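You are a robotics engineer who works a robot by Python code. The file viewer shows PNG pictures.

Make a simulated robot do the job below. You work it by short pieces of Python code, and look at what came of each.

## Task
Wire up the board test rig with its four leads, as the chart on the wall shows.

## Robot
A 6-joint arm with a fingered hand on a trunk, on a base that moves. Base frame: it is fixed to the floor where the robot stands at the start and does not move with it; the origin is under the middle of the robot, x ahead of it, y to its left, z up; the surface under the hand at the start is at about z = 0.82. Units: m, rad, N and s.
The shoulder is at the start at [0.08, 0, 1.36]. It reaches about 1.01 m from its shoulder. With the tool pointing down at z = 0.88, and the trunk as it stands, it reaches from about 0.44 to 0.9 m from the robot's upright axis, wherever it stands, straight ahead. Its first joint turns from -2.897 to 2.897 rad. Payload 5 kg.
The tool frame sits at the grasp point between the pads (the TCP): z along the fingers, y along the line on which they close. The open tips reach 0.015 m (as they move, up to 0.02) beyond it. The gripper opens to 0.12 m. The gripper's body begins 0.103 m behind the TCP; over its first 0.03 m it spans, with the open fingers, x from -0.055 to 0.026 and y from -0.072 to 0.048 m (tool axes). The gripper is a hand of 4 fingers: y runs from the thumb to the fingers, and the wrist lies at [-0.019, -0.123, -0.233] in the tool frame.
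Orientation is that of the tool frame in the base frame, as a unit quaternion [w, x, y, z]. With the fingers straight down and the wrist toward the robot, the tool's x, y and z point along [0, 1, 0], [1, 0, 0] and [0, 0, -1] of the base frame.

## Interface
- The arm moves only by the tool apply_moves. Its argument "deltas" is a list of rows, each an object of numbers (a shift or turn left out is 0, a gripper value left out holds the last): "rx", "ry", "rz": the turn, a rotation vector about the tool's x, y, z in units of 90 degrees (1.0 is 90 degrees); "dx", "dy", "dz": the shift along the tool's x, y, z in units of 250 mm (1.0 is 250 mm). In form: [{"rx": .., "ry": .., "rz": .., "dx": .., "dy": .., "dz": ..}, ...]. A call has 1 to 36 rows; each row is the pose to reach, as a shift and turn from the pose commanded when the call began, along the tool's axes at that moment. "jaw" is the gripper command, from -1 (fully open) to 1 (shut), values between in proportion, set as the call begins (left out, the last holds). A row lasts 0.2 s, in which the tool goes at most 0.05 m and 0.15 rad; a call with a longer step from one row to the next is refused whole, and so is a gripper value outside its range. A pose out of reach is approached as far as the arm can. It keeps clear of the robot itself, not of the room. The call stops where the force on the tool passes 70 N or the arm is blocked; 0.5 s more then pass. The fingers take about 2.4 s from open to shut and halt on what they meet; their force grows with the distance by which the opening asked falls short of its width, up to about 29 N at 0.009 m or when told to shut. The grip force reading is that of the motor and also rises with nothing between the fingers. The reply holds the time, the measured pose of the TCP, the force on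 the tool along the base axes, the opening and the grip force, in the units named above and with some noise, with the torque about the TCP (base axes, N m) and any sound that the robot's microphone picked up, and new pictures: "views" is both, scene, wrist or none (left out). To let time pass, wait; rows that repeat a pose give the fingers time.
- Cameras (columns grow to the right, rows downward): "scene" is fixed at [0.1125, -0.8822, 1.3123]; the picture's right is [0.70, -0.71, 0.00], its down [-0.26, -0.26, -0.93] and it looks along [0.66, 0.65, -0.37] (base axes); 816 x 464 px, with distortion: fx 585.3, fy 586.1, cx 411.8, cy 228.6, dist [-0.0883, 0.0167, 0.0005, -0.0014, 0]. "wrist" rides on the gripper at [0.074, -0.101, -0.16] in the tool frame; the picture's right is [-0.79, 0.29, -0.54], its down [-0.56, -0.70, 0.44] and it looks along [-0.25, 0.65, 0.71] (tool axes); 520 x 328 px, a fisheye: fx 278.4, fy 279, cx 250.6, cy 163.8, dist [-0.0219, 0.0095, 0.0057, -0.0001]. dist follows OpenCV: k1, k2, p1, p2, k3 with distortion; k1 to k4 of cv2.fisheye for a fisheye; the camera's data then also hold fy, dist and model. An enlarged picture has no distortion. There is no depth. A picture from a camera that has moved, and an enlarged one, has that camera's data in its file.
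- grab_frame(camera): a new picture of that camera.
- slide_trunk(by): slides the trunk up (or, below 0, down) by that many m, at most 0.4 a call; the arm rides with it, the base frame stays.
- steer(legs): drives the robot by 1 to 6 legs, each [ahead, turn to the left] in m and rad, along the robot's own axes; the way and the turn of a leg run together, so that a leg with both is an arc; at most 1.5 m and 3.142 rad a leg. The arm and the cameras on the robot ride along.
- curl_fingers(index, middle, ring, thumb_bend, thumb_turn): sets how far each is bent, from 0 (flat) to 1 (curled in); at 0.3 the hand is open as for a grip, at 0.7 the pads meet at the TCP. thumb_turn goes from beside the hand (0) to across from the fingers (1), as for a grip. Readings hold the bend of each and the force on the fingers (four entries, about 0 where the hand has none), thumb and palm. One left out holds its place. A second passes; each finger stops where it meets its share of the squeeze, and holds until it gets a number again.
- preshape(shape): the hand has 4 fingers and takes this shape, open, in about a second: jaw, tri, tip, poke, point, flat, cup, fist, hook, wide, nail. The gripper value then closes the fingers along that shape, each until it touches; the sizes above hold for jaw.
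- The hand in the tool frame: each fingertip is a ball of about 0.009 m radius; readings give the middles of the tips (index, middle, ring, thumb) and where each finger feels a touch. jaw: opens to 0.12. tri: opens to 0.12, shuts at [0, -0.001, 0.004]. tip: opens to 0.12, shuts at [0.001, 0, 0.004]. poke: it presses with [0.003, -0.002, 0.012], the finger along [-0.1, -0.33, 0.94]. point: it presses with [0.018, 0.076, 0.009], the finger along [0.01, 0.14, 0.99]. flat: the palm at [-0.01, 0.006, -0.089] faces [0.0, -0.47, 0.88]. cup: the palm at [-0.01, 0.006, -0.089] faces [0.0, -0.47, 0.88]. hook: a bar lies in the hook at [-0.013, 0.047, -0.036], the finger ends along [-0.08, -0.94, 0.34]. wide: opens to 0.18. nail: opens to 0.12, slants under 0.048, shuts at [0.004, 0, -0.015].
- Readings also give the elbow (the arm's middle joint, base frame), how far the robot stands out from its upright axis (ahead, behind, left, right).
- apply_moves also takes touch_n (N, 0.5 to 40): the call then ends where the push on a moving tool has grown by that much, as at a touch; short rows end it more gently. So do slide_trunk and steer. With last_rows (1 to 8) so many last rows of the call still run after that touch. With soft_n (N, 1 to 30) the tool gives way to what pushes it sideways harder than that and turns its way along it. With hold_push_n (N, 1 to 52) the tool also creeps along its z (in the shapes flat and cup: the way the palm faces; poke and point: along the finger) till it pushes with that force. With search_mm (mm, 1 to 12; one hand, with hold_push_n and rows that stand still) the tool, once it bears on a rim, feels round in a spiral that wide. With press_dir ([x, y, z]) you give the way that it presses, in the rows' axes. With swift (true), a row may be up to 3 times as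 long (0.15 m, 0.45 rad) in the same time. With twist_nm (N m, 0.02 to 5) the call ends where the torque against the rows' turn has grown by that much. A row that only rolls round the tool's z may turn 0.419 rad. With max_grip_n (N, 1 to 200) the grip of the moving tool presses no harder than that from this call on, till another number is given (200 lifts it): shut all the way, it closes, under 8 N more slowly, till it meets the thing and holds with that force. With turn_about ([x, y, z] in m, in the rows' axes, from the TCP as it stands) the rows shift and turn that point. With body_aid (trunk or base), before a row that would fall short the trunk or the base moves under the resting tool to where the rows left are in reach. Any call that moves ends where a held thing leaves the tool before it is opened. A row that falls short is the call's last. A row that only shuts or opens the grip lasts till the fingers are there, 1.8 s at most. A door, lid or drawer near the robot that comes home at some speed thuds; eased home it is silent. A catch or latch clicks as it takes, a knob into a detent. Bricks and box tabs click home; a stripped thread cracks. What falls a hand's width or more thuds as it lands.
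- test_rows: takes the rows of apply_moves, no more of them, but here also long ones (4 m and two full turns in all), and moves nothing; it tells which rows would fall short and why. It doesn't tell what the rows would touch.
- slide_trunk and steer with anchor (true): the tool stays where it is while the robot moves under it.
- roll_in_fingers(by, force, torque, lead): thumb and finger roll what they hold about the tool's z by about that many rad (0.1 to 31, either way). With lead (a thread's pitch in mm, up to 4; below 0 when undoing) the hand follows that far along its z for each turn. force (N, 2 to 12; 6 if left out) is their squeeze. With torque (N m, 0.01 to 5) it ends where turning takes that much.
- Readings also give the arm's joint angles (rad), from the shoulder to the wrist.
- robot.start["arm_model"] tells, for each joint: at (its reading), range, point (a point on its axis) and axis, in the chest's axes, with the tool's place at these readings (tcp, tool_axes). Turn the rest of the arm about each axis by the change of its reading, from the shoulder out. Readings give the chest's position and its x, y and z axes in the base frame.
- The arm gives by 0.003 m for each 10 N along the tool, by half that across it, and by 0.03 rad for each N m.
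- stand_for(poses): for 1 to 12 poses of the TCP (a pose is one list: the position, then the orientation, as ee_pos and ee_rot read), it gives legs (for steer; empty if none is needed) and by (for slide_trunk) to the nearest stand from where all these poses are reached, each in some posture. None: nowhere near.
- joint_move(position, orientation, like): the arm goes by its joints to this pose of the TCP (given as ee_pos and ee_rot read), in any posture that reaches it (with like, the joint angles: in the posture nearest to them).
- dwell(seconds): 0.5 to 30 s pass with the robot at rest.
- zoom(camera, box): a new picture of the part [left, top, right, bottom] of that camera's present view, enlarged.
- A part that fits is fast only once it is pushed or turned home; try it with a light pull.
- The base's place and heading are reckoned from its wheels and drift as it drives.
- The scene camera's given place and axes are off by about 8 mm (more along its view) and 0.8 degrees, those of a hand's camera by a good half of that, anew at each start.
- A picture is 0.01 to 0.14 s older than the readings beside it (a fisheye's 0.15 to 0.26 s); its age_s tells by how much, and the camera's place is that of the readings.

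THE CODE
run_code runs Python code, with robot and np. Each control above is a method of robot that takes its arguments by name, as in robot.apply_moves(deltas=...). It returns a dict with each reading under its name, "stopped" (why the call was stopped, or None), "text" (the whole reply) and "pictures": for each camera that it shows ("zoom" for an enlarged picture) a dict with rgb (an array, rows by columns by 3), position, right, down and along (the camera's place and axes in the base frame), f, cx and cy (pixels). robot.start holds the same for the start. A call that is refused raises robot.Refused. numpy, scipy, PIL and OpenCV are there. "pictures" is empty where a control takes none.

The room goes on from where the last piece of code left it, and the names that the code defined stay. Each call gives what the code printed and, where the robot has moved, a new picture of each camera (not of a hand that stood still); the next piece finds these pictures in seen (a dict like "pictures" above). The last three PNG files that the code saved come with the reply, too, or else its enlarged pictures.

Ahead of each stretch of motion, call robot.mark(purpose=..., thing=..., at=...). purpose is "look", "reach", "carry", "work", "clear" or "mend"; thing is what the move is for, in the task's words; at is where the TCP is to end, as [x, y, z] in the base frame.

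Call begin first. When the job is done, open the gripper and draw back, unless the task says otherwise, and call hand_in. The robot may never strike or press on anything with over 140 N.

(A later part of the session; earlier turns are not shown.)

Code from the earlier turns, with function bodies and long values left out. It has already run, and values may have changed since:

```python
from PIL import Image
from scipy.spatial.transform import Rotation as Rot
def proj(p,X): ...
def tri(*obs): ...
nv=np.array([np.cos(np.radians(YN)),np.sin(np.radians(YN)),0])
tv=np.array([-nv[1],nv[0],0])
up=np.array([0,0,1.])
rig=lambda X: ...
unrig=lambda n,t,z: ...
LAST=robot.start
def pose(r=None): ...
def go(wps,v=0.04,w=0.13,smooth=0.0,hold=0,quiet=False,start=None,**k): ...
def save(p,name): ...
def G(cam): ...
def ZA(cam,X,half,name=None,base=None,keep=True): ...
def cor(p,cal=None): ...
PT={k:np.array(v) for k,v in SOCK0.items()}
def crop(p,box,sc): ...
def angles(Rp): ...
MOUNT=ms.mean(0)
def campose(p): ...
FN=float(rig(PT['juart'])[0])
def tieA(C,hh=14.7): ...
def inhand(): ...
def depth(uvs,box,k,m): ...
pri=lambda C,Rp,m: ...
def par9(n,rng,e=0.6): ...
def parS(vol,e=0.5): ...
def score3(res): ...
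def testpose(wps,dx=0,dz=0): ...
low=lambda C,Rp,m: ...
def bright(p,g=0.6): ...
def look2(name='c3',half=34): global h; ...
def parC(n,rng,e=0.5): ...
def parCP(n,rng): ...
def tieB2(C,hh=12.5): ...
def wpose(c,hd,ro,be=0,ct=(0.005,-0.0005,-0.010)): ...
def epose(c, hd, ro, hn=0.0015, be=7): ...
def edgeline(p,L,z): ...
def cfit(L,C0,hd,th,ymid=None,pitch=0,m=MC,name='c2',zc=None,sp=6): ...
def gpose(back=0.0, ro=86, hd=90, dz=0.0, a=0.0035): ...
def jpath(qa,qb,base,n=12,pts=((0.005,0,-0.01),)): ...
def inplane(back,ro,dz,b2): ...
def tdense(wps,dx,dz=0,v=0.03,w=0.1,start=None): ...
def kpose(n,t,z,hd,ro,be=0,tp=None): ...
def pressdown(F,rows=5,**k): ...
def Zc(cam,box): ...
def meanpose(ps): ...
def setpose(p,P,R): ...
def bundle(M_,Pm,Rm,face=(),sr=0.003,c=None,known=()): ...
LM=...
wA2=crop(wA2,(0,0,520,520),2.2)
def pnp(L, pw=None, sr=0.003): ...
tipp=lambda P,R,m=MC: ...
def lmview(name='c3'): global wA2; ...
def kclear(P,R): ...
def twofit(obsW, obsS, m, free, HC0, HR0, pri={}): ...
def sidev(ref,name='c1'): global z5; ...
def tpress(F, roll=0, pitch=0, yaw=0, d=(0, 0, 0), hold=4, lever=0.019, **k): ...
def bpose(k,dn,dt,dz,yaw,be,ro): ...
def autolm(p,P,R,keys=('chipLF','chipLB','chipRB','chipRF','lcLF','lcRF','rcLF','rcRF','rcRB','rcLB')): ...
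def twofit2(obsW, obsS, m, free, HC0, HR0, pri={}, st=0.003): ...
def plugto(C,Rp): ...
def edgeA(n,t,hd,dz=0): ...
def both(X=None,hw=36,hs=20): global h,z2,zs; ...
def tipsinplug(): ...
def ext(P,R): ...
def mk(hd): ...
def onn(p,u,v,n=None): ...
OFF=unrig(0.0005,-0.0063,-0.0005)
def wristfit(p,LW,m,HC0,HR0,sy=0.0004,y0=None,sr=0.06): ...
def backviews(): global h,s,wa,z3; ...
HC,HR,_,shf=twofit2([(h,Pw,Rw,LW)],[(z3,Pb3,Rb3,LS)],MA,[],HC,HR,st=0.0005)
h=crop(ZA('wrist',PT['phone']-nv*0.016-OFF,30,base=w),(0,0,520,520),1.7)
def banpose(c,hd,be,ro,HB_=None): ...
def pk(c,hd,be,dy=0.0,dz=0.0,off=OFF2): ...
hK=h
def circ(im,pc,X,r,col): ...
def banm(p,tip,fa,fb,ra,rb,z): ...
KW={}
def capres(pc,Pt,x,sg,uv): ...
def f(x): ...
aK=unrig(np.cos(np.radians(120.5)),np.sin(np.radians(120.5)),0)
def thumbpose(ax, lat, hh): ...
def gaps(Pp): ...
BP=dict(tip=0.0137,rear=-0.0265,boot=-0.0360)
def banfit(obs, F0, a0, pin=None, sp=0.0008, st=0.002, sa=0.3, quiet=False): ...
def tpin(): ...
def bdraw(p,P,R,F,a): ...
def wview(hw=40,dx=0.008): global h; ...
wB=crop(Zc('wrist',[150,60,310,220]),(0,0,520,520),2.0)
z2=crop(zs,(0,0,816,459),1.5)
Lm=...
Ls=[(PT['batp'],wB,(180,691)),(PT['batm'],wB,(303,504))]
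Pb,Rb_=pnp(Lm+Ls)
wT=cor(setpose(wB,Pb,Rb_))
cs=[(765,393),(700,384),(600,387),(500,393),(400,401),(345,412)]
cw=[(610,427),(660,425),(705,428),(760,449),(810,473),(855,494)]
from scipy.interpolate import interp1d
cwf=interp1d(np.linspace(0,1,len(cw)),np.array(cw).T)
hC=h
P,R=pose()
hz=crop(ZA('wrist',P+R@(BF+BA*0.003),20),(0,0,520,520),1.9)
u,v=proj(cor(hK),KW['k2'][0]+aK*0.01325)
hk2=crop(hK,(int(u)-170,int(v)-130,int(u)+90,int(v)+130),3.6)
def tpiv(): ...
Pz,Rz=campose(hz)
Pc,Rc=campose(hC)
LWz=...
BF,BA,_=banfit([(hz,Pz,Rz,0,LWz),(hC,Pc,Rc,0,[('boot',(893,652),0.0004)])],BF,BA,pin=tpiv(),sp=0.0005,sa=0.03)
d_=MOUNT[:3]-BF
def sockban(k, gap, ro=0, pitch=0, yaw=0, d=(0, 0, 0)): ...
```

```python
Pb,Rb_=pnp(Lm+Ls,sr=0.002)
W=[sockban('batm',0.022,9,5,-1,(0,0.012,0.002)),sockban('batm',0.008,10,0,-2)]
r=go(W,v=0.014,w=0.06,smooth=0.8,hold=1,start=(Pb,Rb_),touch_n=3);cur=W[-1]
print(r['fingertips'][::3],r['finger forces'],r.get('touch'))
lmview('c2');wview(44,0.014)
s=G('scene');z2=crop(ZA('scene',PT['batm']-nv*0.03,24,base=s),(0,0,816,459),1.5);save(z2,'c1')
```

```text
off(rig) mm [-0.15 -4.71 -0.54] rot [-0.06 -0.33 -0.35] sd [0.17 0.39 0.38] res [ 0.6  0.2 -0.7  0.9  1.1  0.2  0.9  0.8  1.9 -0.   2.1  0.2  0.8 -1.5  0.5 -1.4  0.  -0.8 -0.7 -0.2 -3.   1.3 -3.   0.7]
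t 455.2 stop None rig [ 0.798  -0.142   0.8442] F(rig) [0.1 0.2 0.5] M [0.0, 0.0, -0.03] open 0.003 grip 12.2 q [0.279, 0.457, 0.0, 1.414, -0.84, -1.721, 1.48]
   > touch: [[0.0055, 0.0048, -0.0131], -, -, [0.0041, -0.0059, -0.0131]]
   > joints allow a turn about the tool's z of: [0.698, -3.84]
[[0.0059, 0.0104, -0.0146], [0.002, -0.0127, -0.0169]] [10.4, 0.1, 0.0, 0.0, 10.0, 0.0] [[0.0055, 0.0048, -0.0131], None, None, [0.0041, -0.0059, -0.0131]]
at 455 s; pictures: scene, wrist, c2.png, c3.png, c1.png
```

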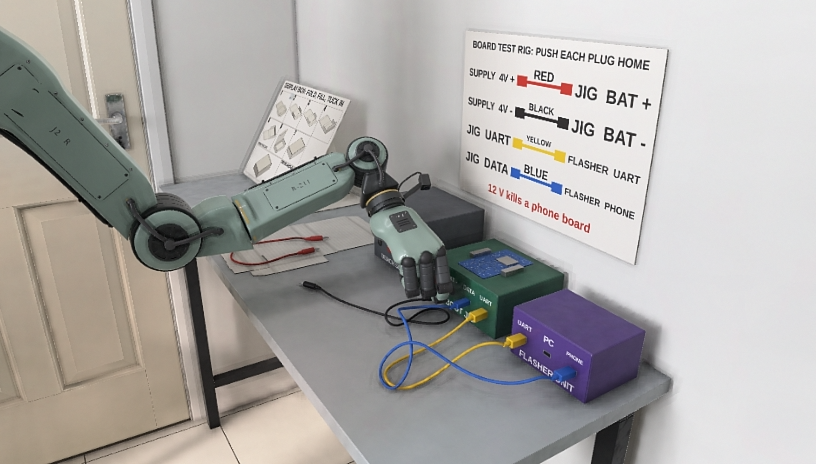

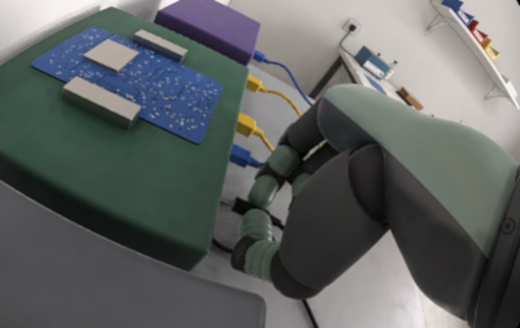

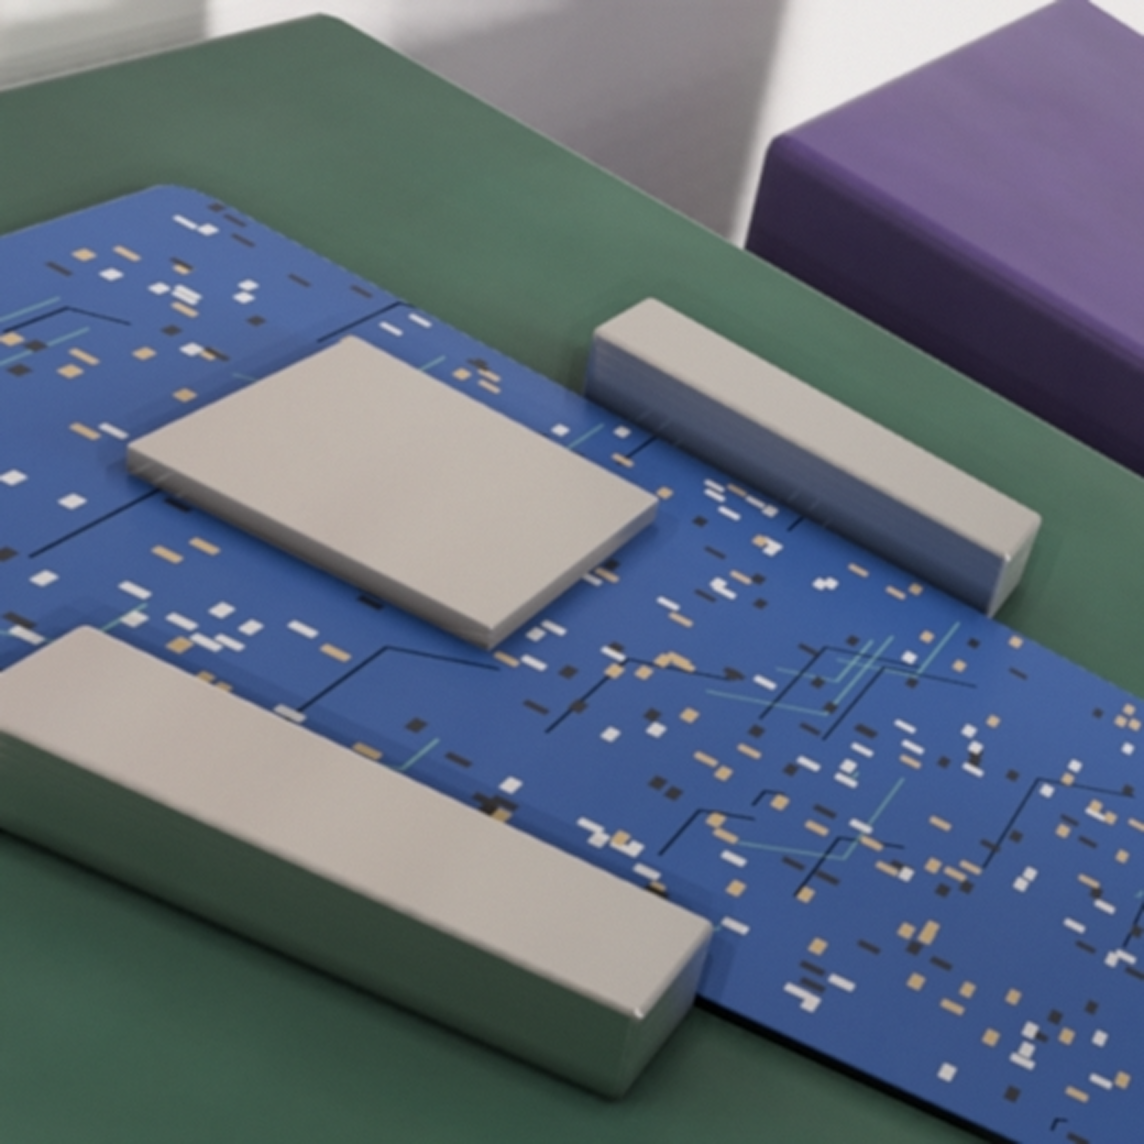

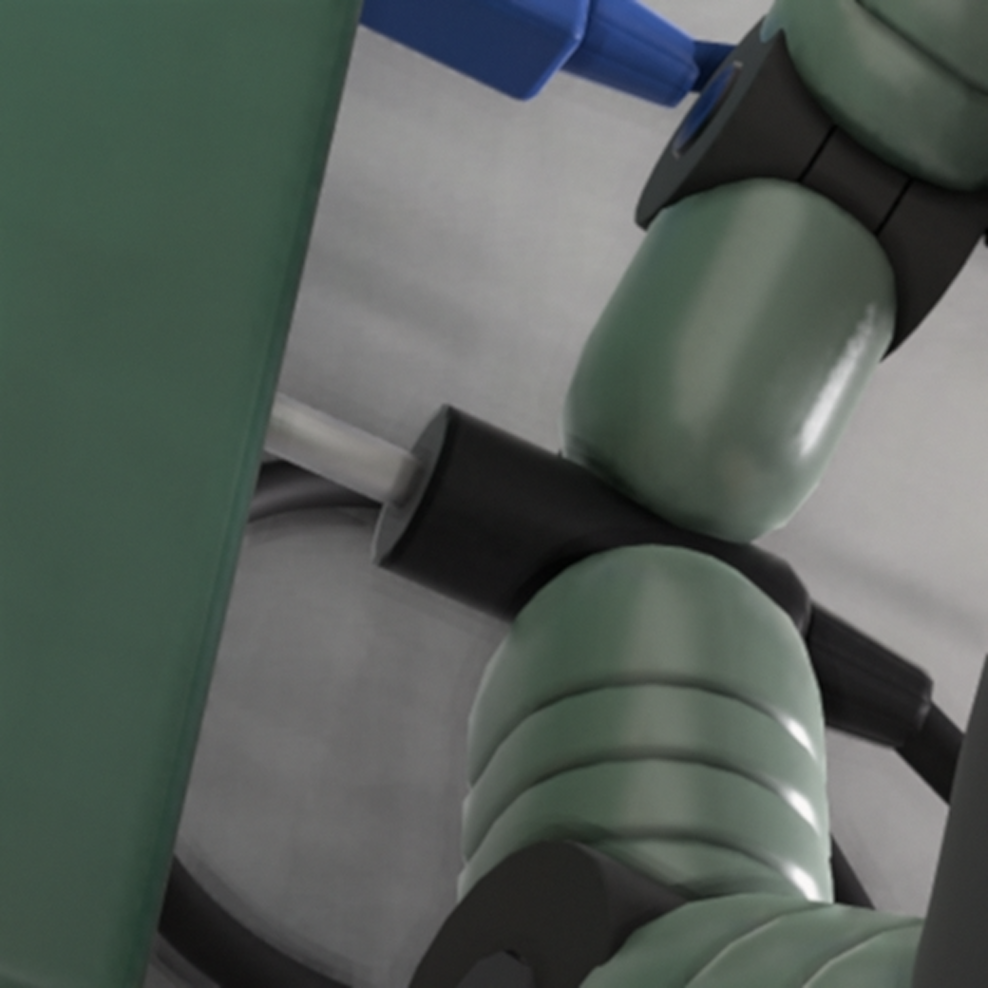

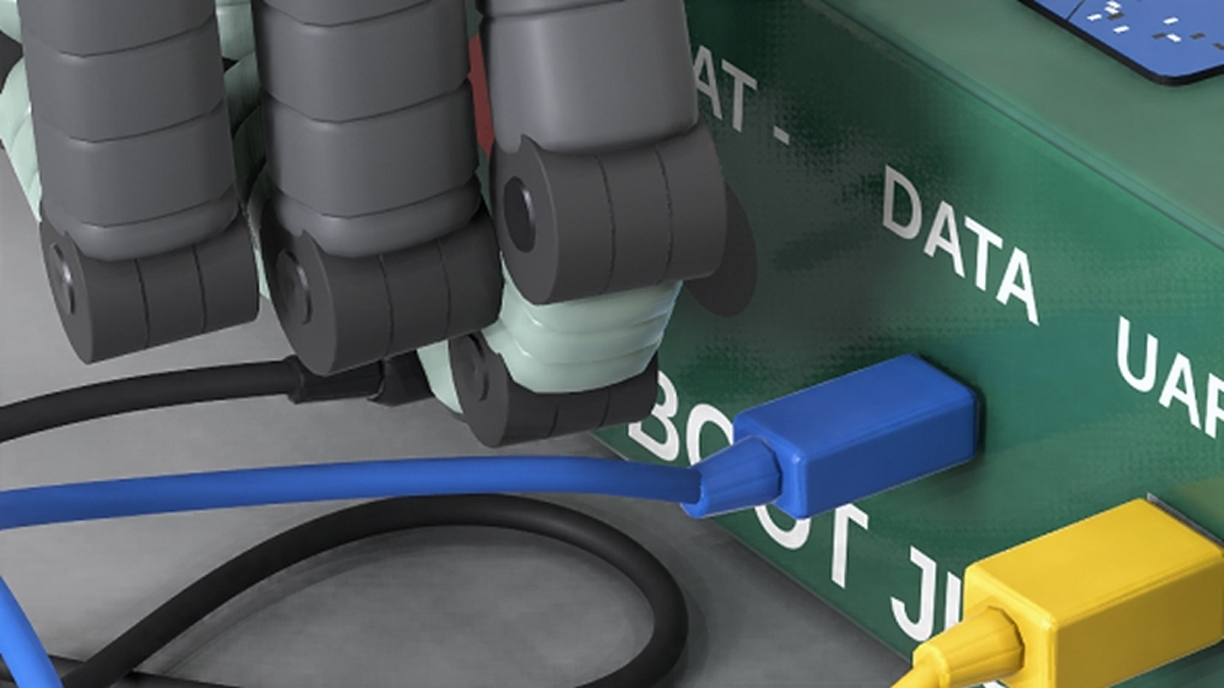

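```python
X,e=tri((wT,547,402),(cor(z2),739,419));LM['bLT']=X;print(rig(X),e)
X,e=tri((wT,563,367),(cor(z2),798,459));LM['bRT']=X;print(rig(X),e)
Lm2=[('chipLF',wA2,(491,629)),('chipLB',wA2,(129,447)),('chipRB',wA2,(350,336)),('chipRF',wA2,(657,499)),('lcLF',wA2,(638,1014)),('lcRF',wA2,(709,927)),('rcLF',wA2,(1006,557)),('rcRF',wA2,(1040,518)),('rcRB',wA2,(651,298)),('rcLB',wA2,(595,333))]
Pb,Rb_=pnp(Lm2,sr=0.002)
Pb,Rb_=pnp(Lm2+[('bLT',h,(578,35))],sr=0.002)
hT=setpose(h,Pb,Rb_)
LW=[('rim',(448,405),0.0002),('rim',(376,563),0.0002),('side',(560,455),0.0002),('side',(512,622),0.0002),('pin',(278,396),0.0002),('pin',(266,450),0.0002),('boot',(913,714),0.0004)]
LS=[('boot',(293,379),0.0003)]
BF,BA,sh=banfit([(hT,Pb,Rb_,0,LW),(z2,Pb,Rb_,1,LS)],BF,BA,pin=np.array([0.0042,-0.0015,-0.0118]),sp=0.0005,sa=0.02,st=0.0004)
tipw=Pb+Rb_@(BF+BA*BP['tip']);print('tip - socket',(rig(tipw-PT['batm'])*1000).round(1),angles(np.c_[Rb_@BA,Rb_[:,1],Rb_[:,2]]))
save(bdraw(z2,Pb,Rb_,BF,BA),'c1')
```

```text
[ 0.8134 -0.1873  0.8604] [0.0, 0.0]
[ 0.8136 -0.1981  0.8605] [0.0001, 0.0001]
off(rig) mm [-0.93 -6.37  1.49] rot [ 0.   -0.01 -0.1 ] sd [0.15 0.54 0.38] res [-0.5 -0.3 -0.8  0.2  2.   0.4 -0.2  0.3 -0.4  0.4 -0.2 -0.9  0.1  0.3 -0.   0.4  0.  -0.1 -0.1 -0.7]
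off(rig) mm [-0.65 -6.81  0.97] rot [-0.03 -0.12 -0.11] sd [0.12 0.31 0.24] res [-0.5 -0.2 -1.2  0.4  1.8  0.4 -0.   0.3 -0.2  0.6  0.  -0.8  0.7  0.   0.6  0.1  0.1 -0.3 -0.1 -0.8 -1.2  0.3]
front(tool) [19.5 -2.8 -9.7] left 5.0 up -7.6 sd [0.2  0.3  0.45] [0.6 0.8] shift [-0.3  0.1 -0.1] res [ 0.1  0.1  0.3  0.5  0.3 -0.7 -1.3 -0.5 -0.2 -0.8  0.6 -0.2 -0.  -0.1  0.1 -0.7  0.5 -0.2 -0.5 -0.3]
tip - socket [-8.1 -2.4 -2.1] yaw(rig) -2.3 pitch -0.7 left side up 10.1
at 455 s; pictures: c1.png
```

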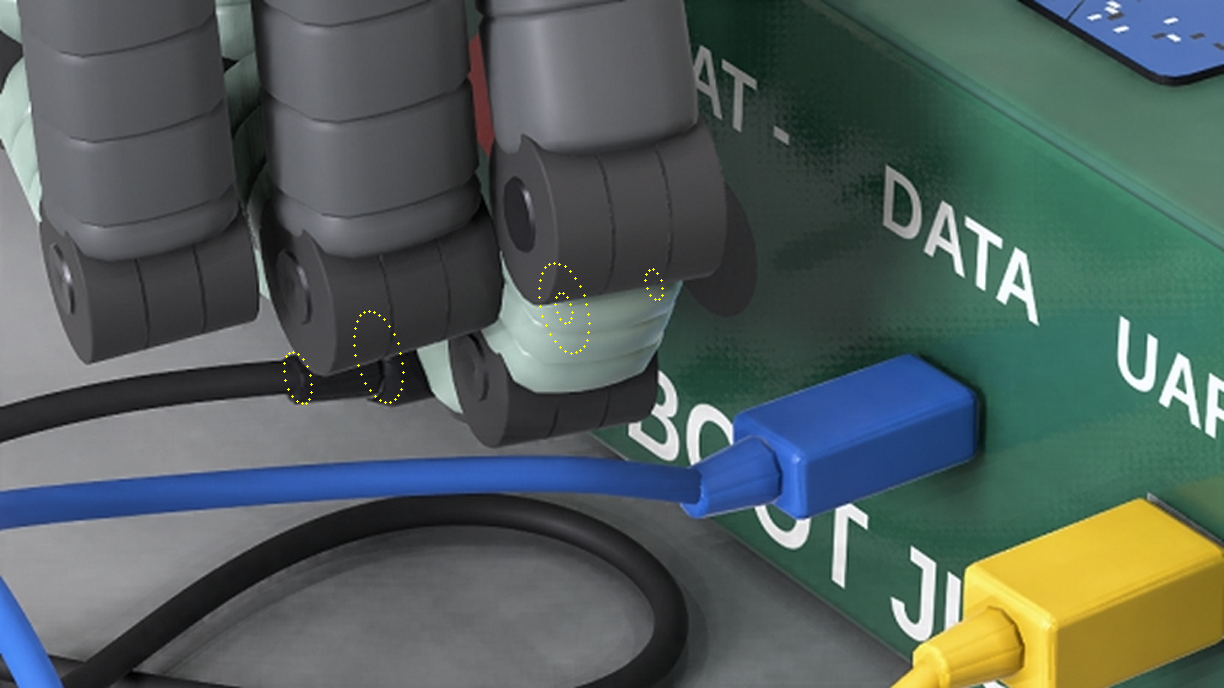

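```python
print(rig(Pb),angles(Rb_),rig(pose()[0]),angles(pose()[1]),rig(campose(wA2)[0]),rig(cur[0]),angles(cur[1]))
print(rig(sockban('batm',0.008,10,0,-2)[0]))
for i in range(3):
    w=G('wrist');print(rig(campose(w)[0]),angles(campose(w)[1]))
```

```text
[ 0.7991 -0.1503  0.8437] yaw(rig) -5.9 pitch 7.6 left side up 10.1 [ 0.798  -0.142   0.8442] yaw(rig) -5.9 pitch 7.5 left side up 10.0 [ 0.7997 -0.1435  0.8428] [ 0.7993 -0.1483  0.8455] yaw(rig) -6.2 pitch 8.1 left side up 10.0
[ 0.7993 -0.1481  0.8455]
[ 0.7997 -0.1435  0.8428] yaw(rig) -5.8 pitch 7.5 left side up 10.1
[ 0.7997 -0.1435  0.8428] yaw(rig) -5.8 pitch 7.5 left side up 10.1
[ 0.7997 -0.1435  0.8428] yaw(rig) -5.8 pitch 7.5 left side up 10.1
at 455 s; pictures: none, as the robot has not moved
```

```python
t1=sockban('batm',0.003,10,0,-2)
r=go([t1],v=0.003,w=0.03,hold=1,start=(Pb,Rb_),touch_n=2.5);cur=t1
lmview('c2');wview(44,0.014)
s=G('scene');z2=crop(ZA('scene',PT['batm']-nv*0.03,24,base=s),(0,0,816,459),1.5);save(z2,'c1')
```

```text
t 456.0 stop None rig [ 0.8056 -0.1404  0.8466] F(rig) [-0.3  0.8  0.5] M [0.01, -0.03, 0.01] open 0.003 grip 11.8 q [0.278, 0.468, 0.0, 1.405, -0.836, -1.716, 1.491]
   > touch: [[0.0049, 0.0036, -0.013], -, -, [0.0037, -0.006, -0.0129]]
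   > joints allow a turn about the tool's z of: [0.698, -4.363]
at 456 s; pictures: scene, wrist, c2.png, c3.png, c1.png
```

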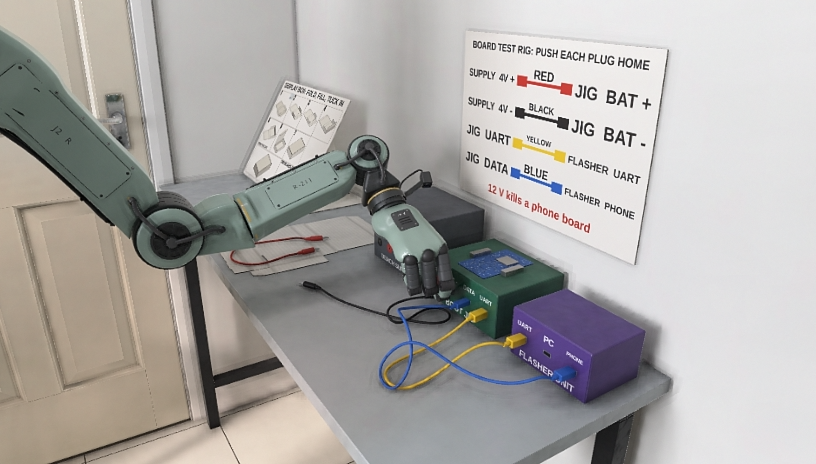

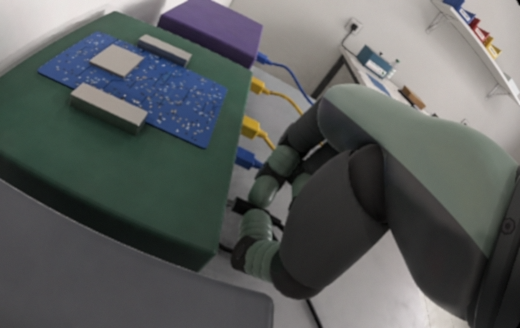

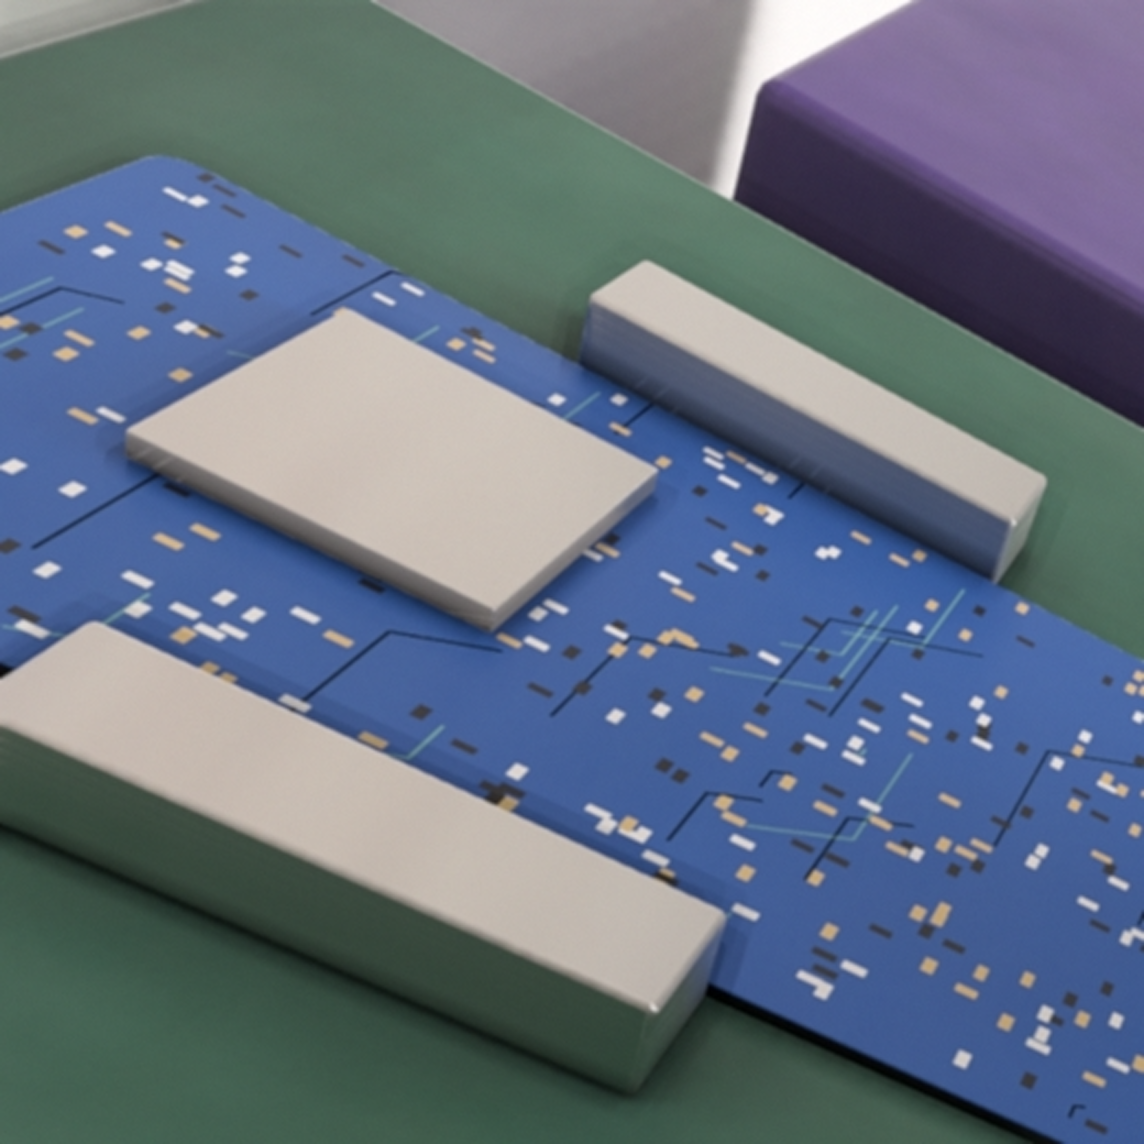

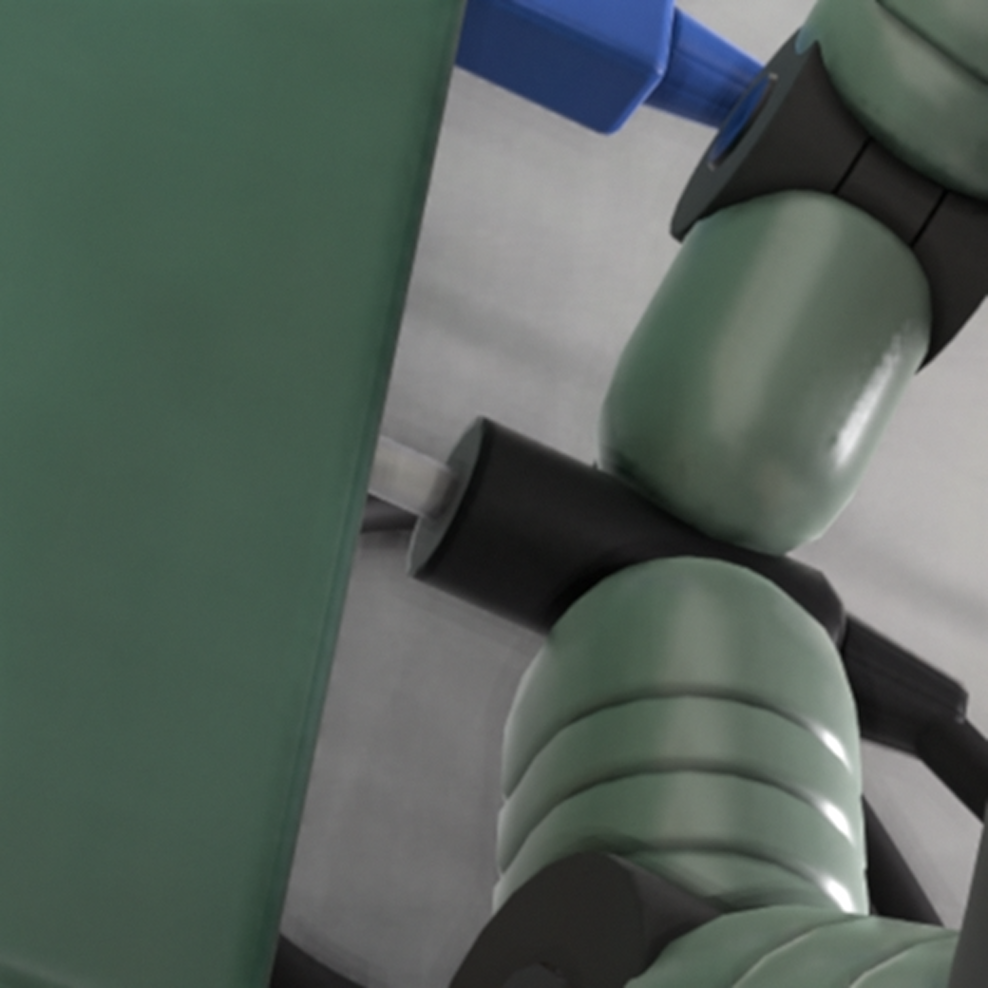

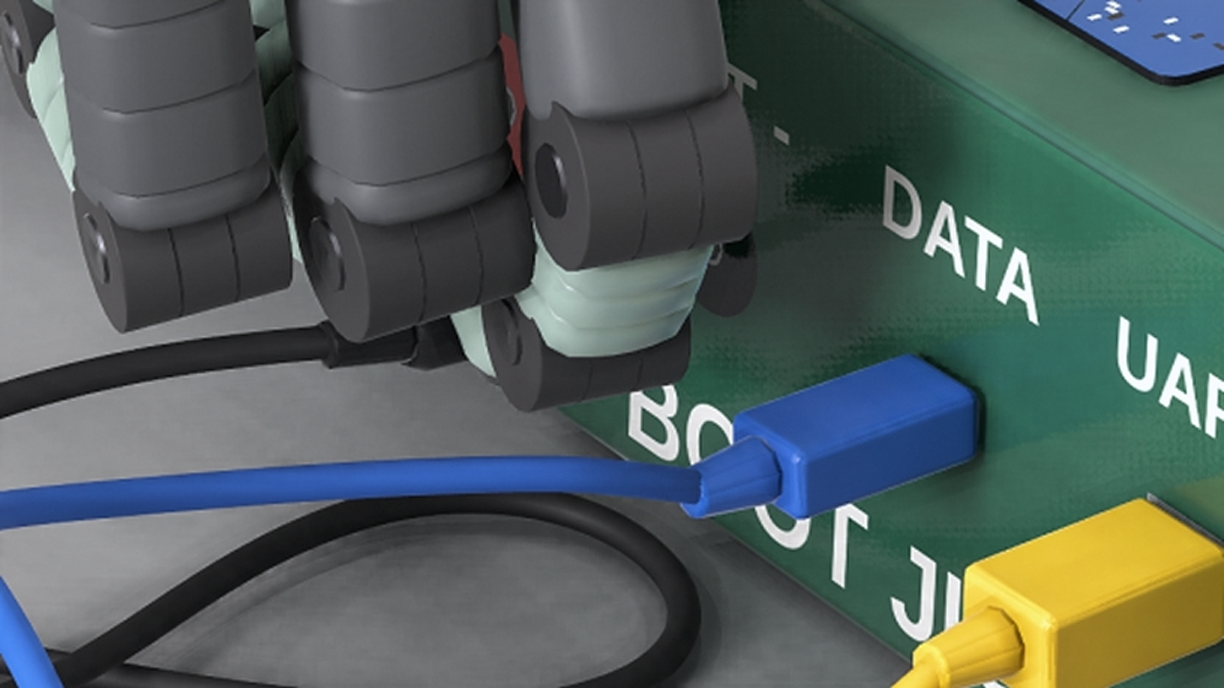

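```python
Lm2=[('chipLF',wA2,(494,610)),('chipLB',wA2,(127,431)),('chipRB',wA2,(346,310)),('chipRF',wA2,(657,470)),('lcLF',wA2,(653,1008)),('lcRF',wA2,(723,915)),('rcLF',wA2,(1014,522)),('rcRF',wA2,(1046,479)),('rcRB',wA2,(646,261)),('rcLB',wA2,(591,298))]
Pb,Rb_=pnp(Lm2+[('bLT',h,(662,68))],sr=0.002)
hT=setpose(h,Pb,Rb_)
LW=[('rim',(483,418),0.0002),('rim',(411,574),0.0002),('side',(595,468),0.0002),('side',(548,634),0.0002),('boot',(946,727),0.0004)]
LS=[('boot',(327,344),0.0003)]
F_,A_,sh=banfit([(hT,Pb,Rb_,0,LW),(z2,Pb,Rb_,1,LS)],BF,BA,pin=np.array([0.0042,-0.0015,-0.0118]),sp=0.0005,sa=0.02,st=0.0004)
tipw=Pb+Rb_@(F_+A_*BP['tip']);print('tip - socket',(rig(tipw-PT['batm'])*1000).round(1),angles(np.c_[Rb_@A_,Rb_[:,1],Rb_[:,2]]))
```

```text
off(rig) mm [-0.54 -7.16 -0.47] rot [-0.09 -0.11  0.02] sd [0.12 0.31 0.24] res [-0.4  0.  -1.1  0.8  1.2  0.2 -0.   0.1  0.6  0.8  0.2 -0.2  0.2 -0.4  0.7 -0.1  0.2 -0.7 -0.2 -0.5 -1.3 -0. ]
front(tool) [19.7 -2.9 -9.9] left 4.7 up -7.7 sd [0.2  0.31 0.45] [0.6 0.8] shift [ 0.4 -0.1  0.2] res [-0.1 -0.8 -0.1  0.3 -0.2 -0.6  0.1 -0.9 -0.8  0.5  0.1  0.5 -0.2  0.9 -0.6  0.6 -0.3 -0.1]
tip - socket [-3.3 -0.3 -0.1] yaw(rig) -2.7 pitch 0.0 left side up 9.8
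at 456 s; pictures: none, as the robot has not moved
```

```python
BF,BA=F_,A_
robot.mark(purpose='work',thing='black plug into JIG BAT-',at=[float(x) for x in sockban('batm',-0.0137,10,0,-2)[0]-OFF])
t1=sockban('batm',-0.0135,10,0,-2,(0,0.0002,0.0001))
r=go([t1],v=0.0015,w=0.02,hold=1,start=(Pb,Rb_),touch_n=3.5)
print(r['fingertips'][::3],r['finger forces'])
wview(44,0.014)
s=G('scene');z2=crop(ZA('scene',PT['batm']-nv*0.03,24,base=s),(0,0,816,459),1.5);save(z2,'c1')
```

```text
t 458.2 stop stopped in row 8: the force on the tool changed by as much as was asked; the commanded pose now lies on the row's line, as far along as the tool got rig [ 0.8117 -0.1388  0.8458] F(rig) [-0.9  0.9 -0.2] M [-0.02, -0.01, 0.02] open 0.0034 grip 9.8 q [0.276, 0.48, 0.0, 1.382, -0.833, -1.702, 1.494]
   > touch: [[0.0031, 0.0044, -0.0124], -, -, [0.005, -0.0064, -0.013]]
   > joints allow a turn about the tool's z of: [0.873, -4.363]
   > stopped in row 8: the force on the tool changed by as much as was asked; the commanded pose now lies on the row's line, as far along as the tool got
[[0.0052, 0.0097, -0.0141], [0.0041, -0.0133, -0.0177]] [8.1, 0.0, 0.0, 0.1, 8.2, 0.0]
at 458 s; pictures: scene, wrist, c3.png, c1.png
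```

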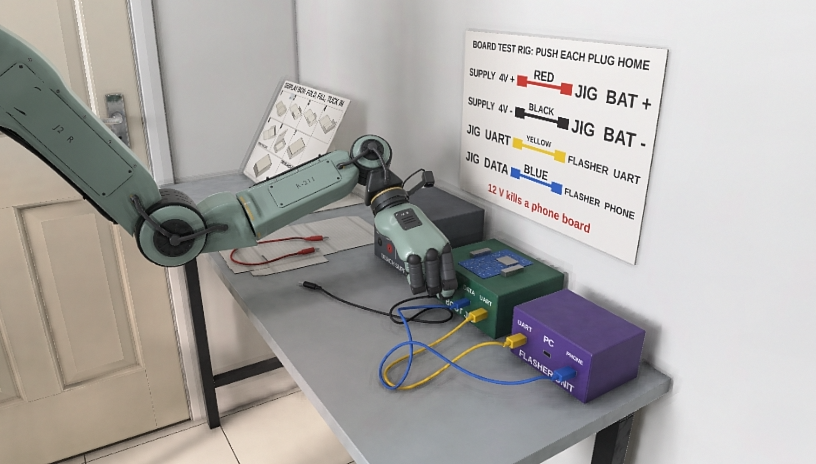

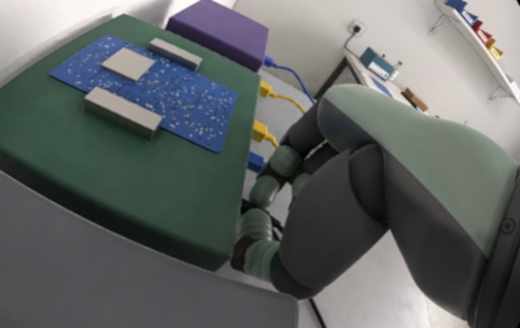

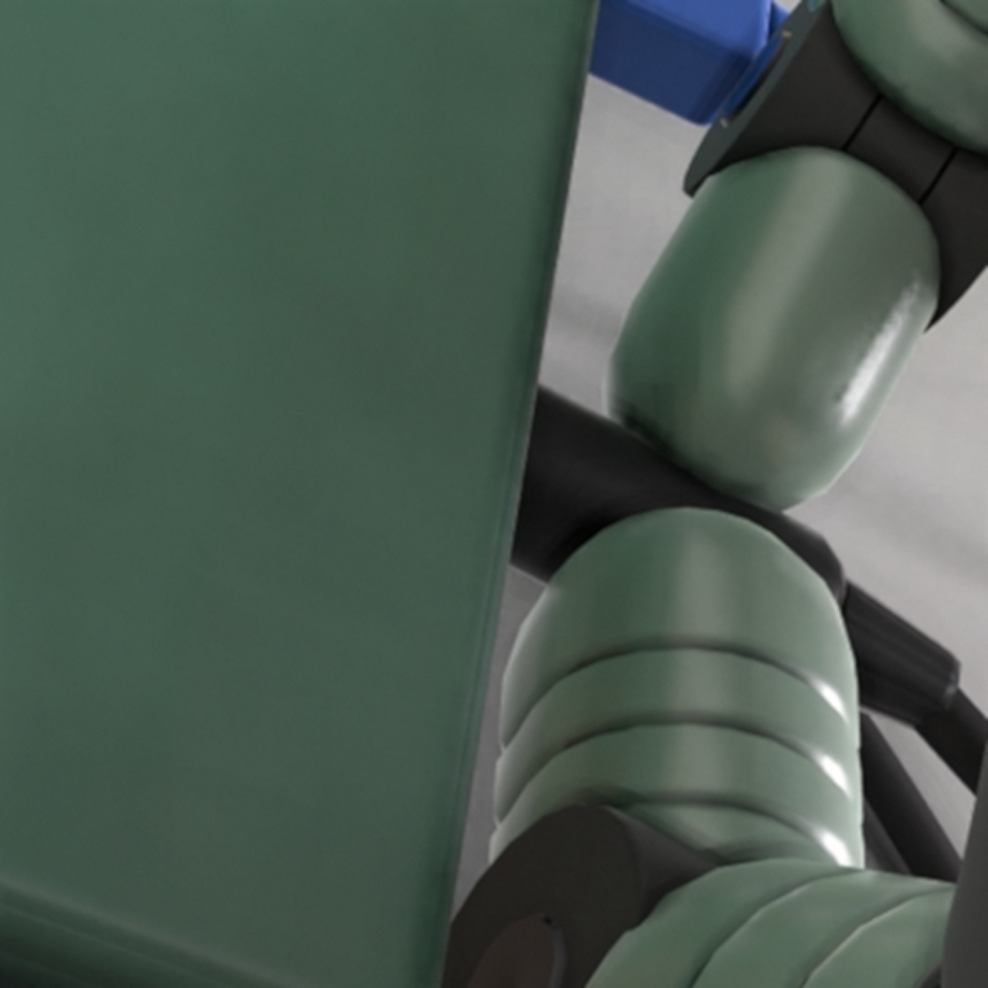

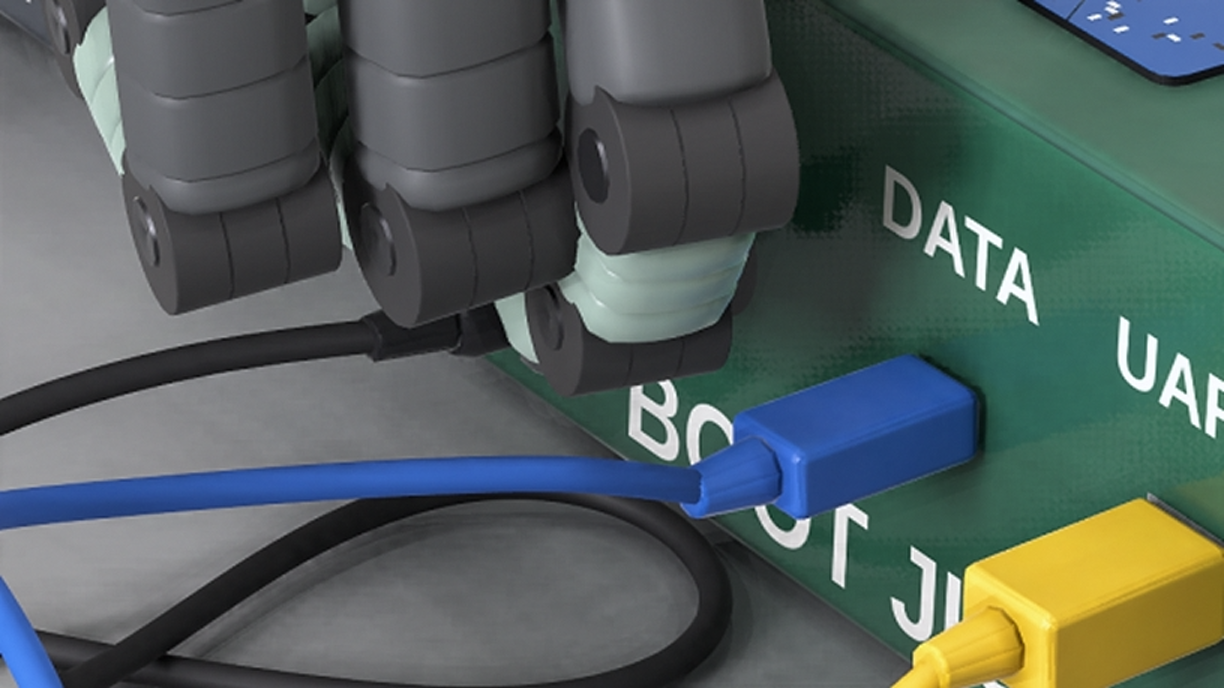

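```python
lmview('c2')
Pq,Rq=campose(wA2);im=autolm(wA2,Pq+unrig(-0.0006,-0.007,0),Rq);Image.fromarray(im).save('c3.png')
```

```text
at 458 s; pictures: c2.png, c3.png
```

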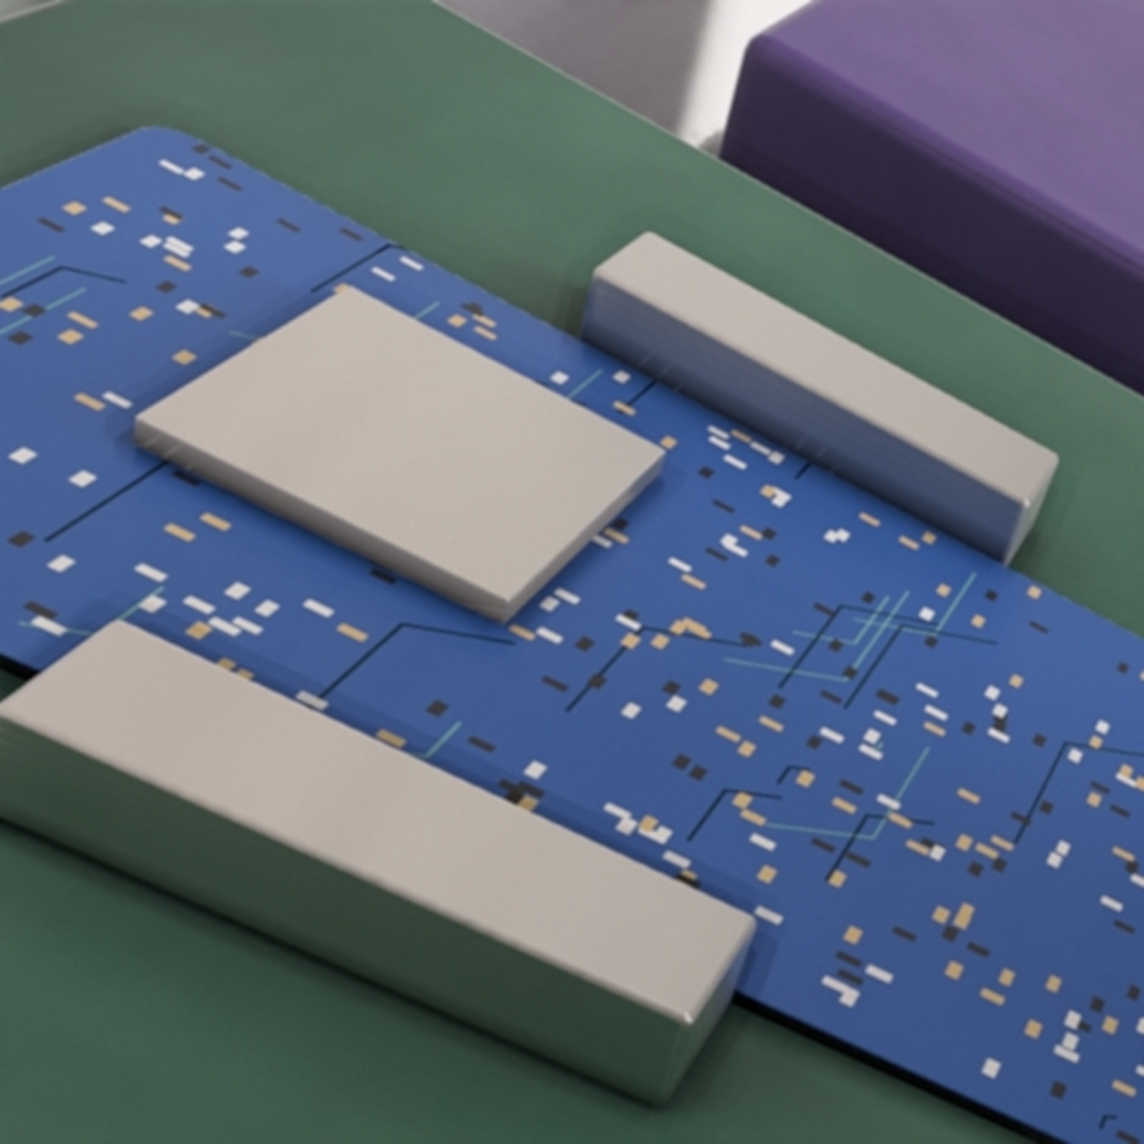

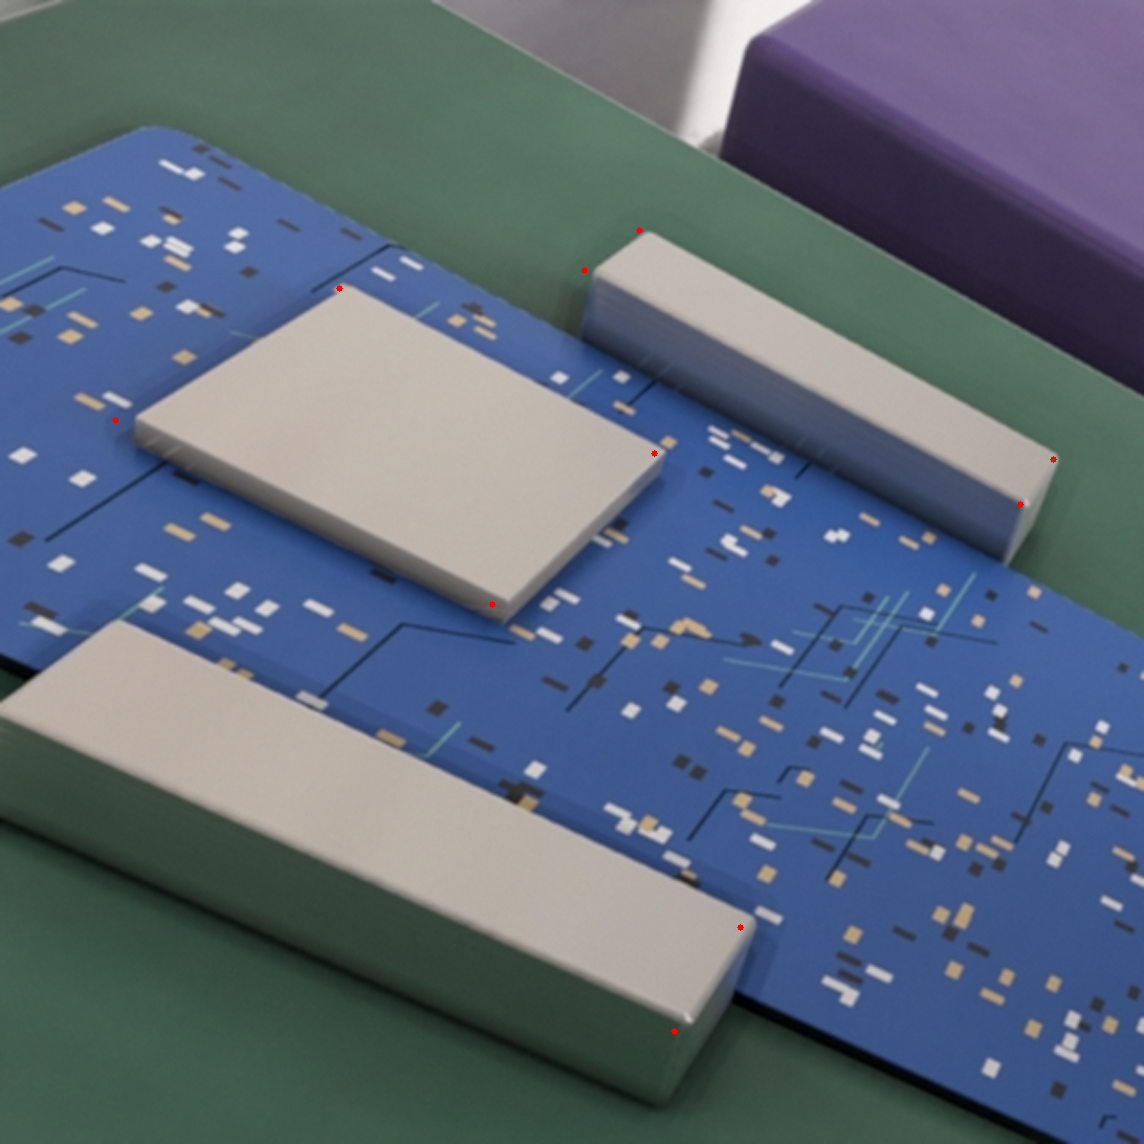

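```python
def jl(*uv): return [(k,wA2,u) for k,u in zip(('chipLF','chipLB','chipRB','chipRF','lcLF','lcRF','rcLF','rcRF','rcRB','rcLB'),uv) if u]
Lm2=jl((508,601),(136,418),(350,286),(664,452),(688,1018),(755,919),(1027,503),(1058,458),(649,233),(595,272))
Pb,Rb_=pnp(Lm2,sr=0.002);print(rig(Pb),angles(Rb_))
hT=setpose(h,Pb,Rb_)
LW=[('side',(541,385),0.0002),('side',(608,418),0.0002),('side',(511,563),0.0002),('side',(548,581),0.0002),('side',(822,536),0.0003),('boot',(943,697),0.0003)]
LS=[('boot',(372,337),0.0003)]
F_,A_,sh=banfit([(hT,Pb,Rb_,0,LW),(z2,Pb,Rb_,1,LS)],BF,BA,pin=np.array([0.0042,-0.0012,-0.0116]),sp=0.0005,sa=0.1,st=0.0004)
tipw=Pb+Rb_@(F_+A_*BP['tip']);print('tip - socket',(rig(tipw-PT['batm'])*1000).round(1),angles(np.c_[Rb_@A_,Rb_[:,1],Rb_[:,2]]))
```

```text
off(rig) mm [-0.39 -4.88  0.59] rot [-0.05  0.   -0.04] sd [0.14 0.53 0.37] res [-0.3 -0.2 -0.2  0.3  1.   0.7  0.2 -0.1  0.2  0.4 -0.7 -0.2 -0.3 -0.1 -0.  -0.1  0.2 -0.6  0.  -0.2]
[ 0.8113 -0.1467  0.846 ] yaw(rig) -5.4 pitch 8.4 left side up 9.8
front(tool) [ 19.1  -2.  -10.5] left 3.1 up -3.9 sd [0.34 0.48 0.73] [1.1 1.5] shift [ 0.5 -0.4 -0. ] res [-0.5  0.3  0.  -0.3 -0.2 -0.8 -1.  -1.3 -0.1 -0.  -0.2 -0.1  1.1 -1.3 -0.1 -0.3  0.7]
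tip - socket [3.2 0.7 2.3] yaw(rig) -3.0 pitch 4.0 left side up 9.8
at 458 s; pictures: none, as the robot has not moved
```

```python
def setH():
    global HC,HR
    HC=BF.copy();y_=np.array([0,1.,0])-BA*BA[1];y_/=np.linalg.norm(y_);HR=np.c_[BA,-y_,np.cross(BA,-y_)]
BF,BA=F_,A_;setH()
r=tpress(7,d=(0,-0.0006,0.001),hold=5,lever=0.012,max_grip_n=13)
wview(44,0.014)
s=G('scene');z2=crop(ZA('scene',PT['batm']-nv*0.03,24,base=s),(0,0,816,459),1.5);save(z2,'c1')
```

```text
t 459.7 stop None rig [ 0.8147 -0.1414  0.8481] F(rig) [-3.1  0.7  0.5] M [-0.02, -0.02, 0.05] open 0.0029 grip 12.8 q [0.278, 0.49, 0.0, 1.372, -0.833, -1.702, 1.494]
   > mean force: [-3.13, 1.75, -0.11]
   > touch: [[0.0039, 0.0045, -0.0128], -, -, [0.0064, -0.006, -0.0104]]
   > joints allow a turn about the tool's z of: [0.873, -4.363]
moved [ 3.1 -2.6  2.3] [10.7, 0.0, 0.0, 0.0, 10.8, 0.0] [[0.0059, 0.0107, -0.0134], [0.0031, -0.0129, -0.0167]] [[0.0039, 0.0045, -0.0128], None, None, [0.0064, -0.006, -0.0104]]
at 460 s; pictures: scene, wrist, c3.png, c1.png
```

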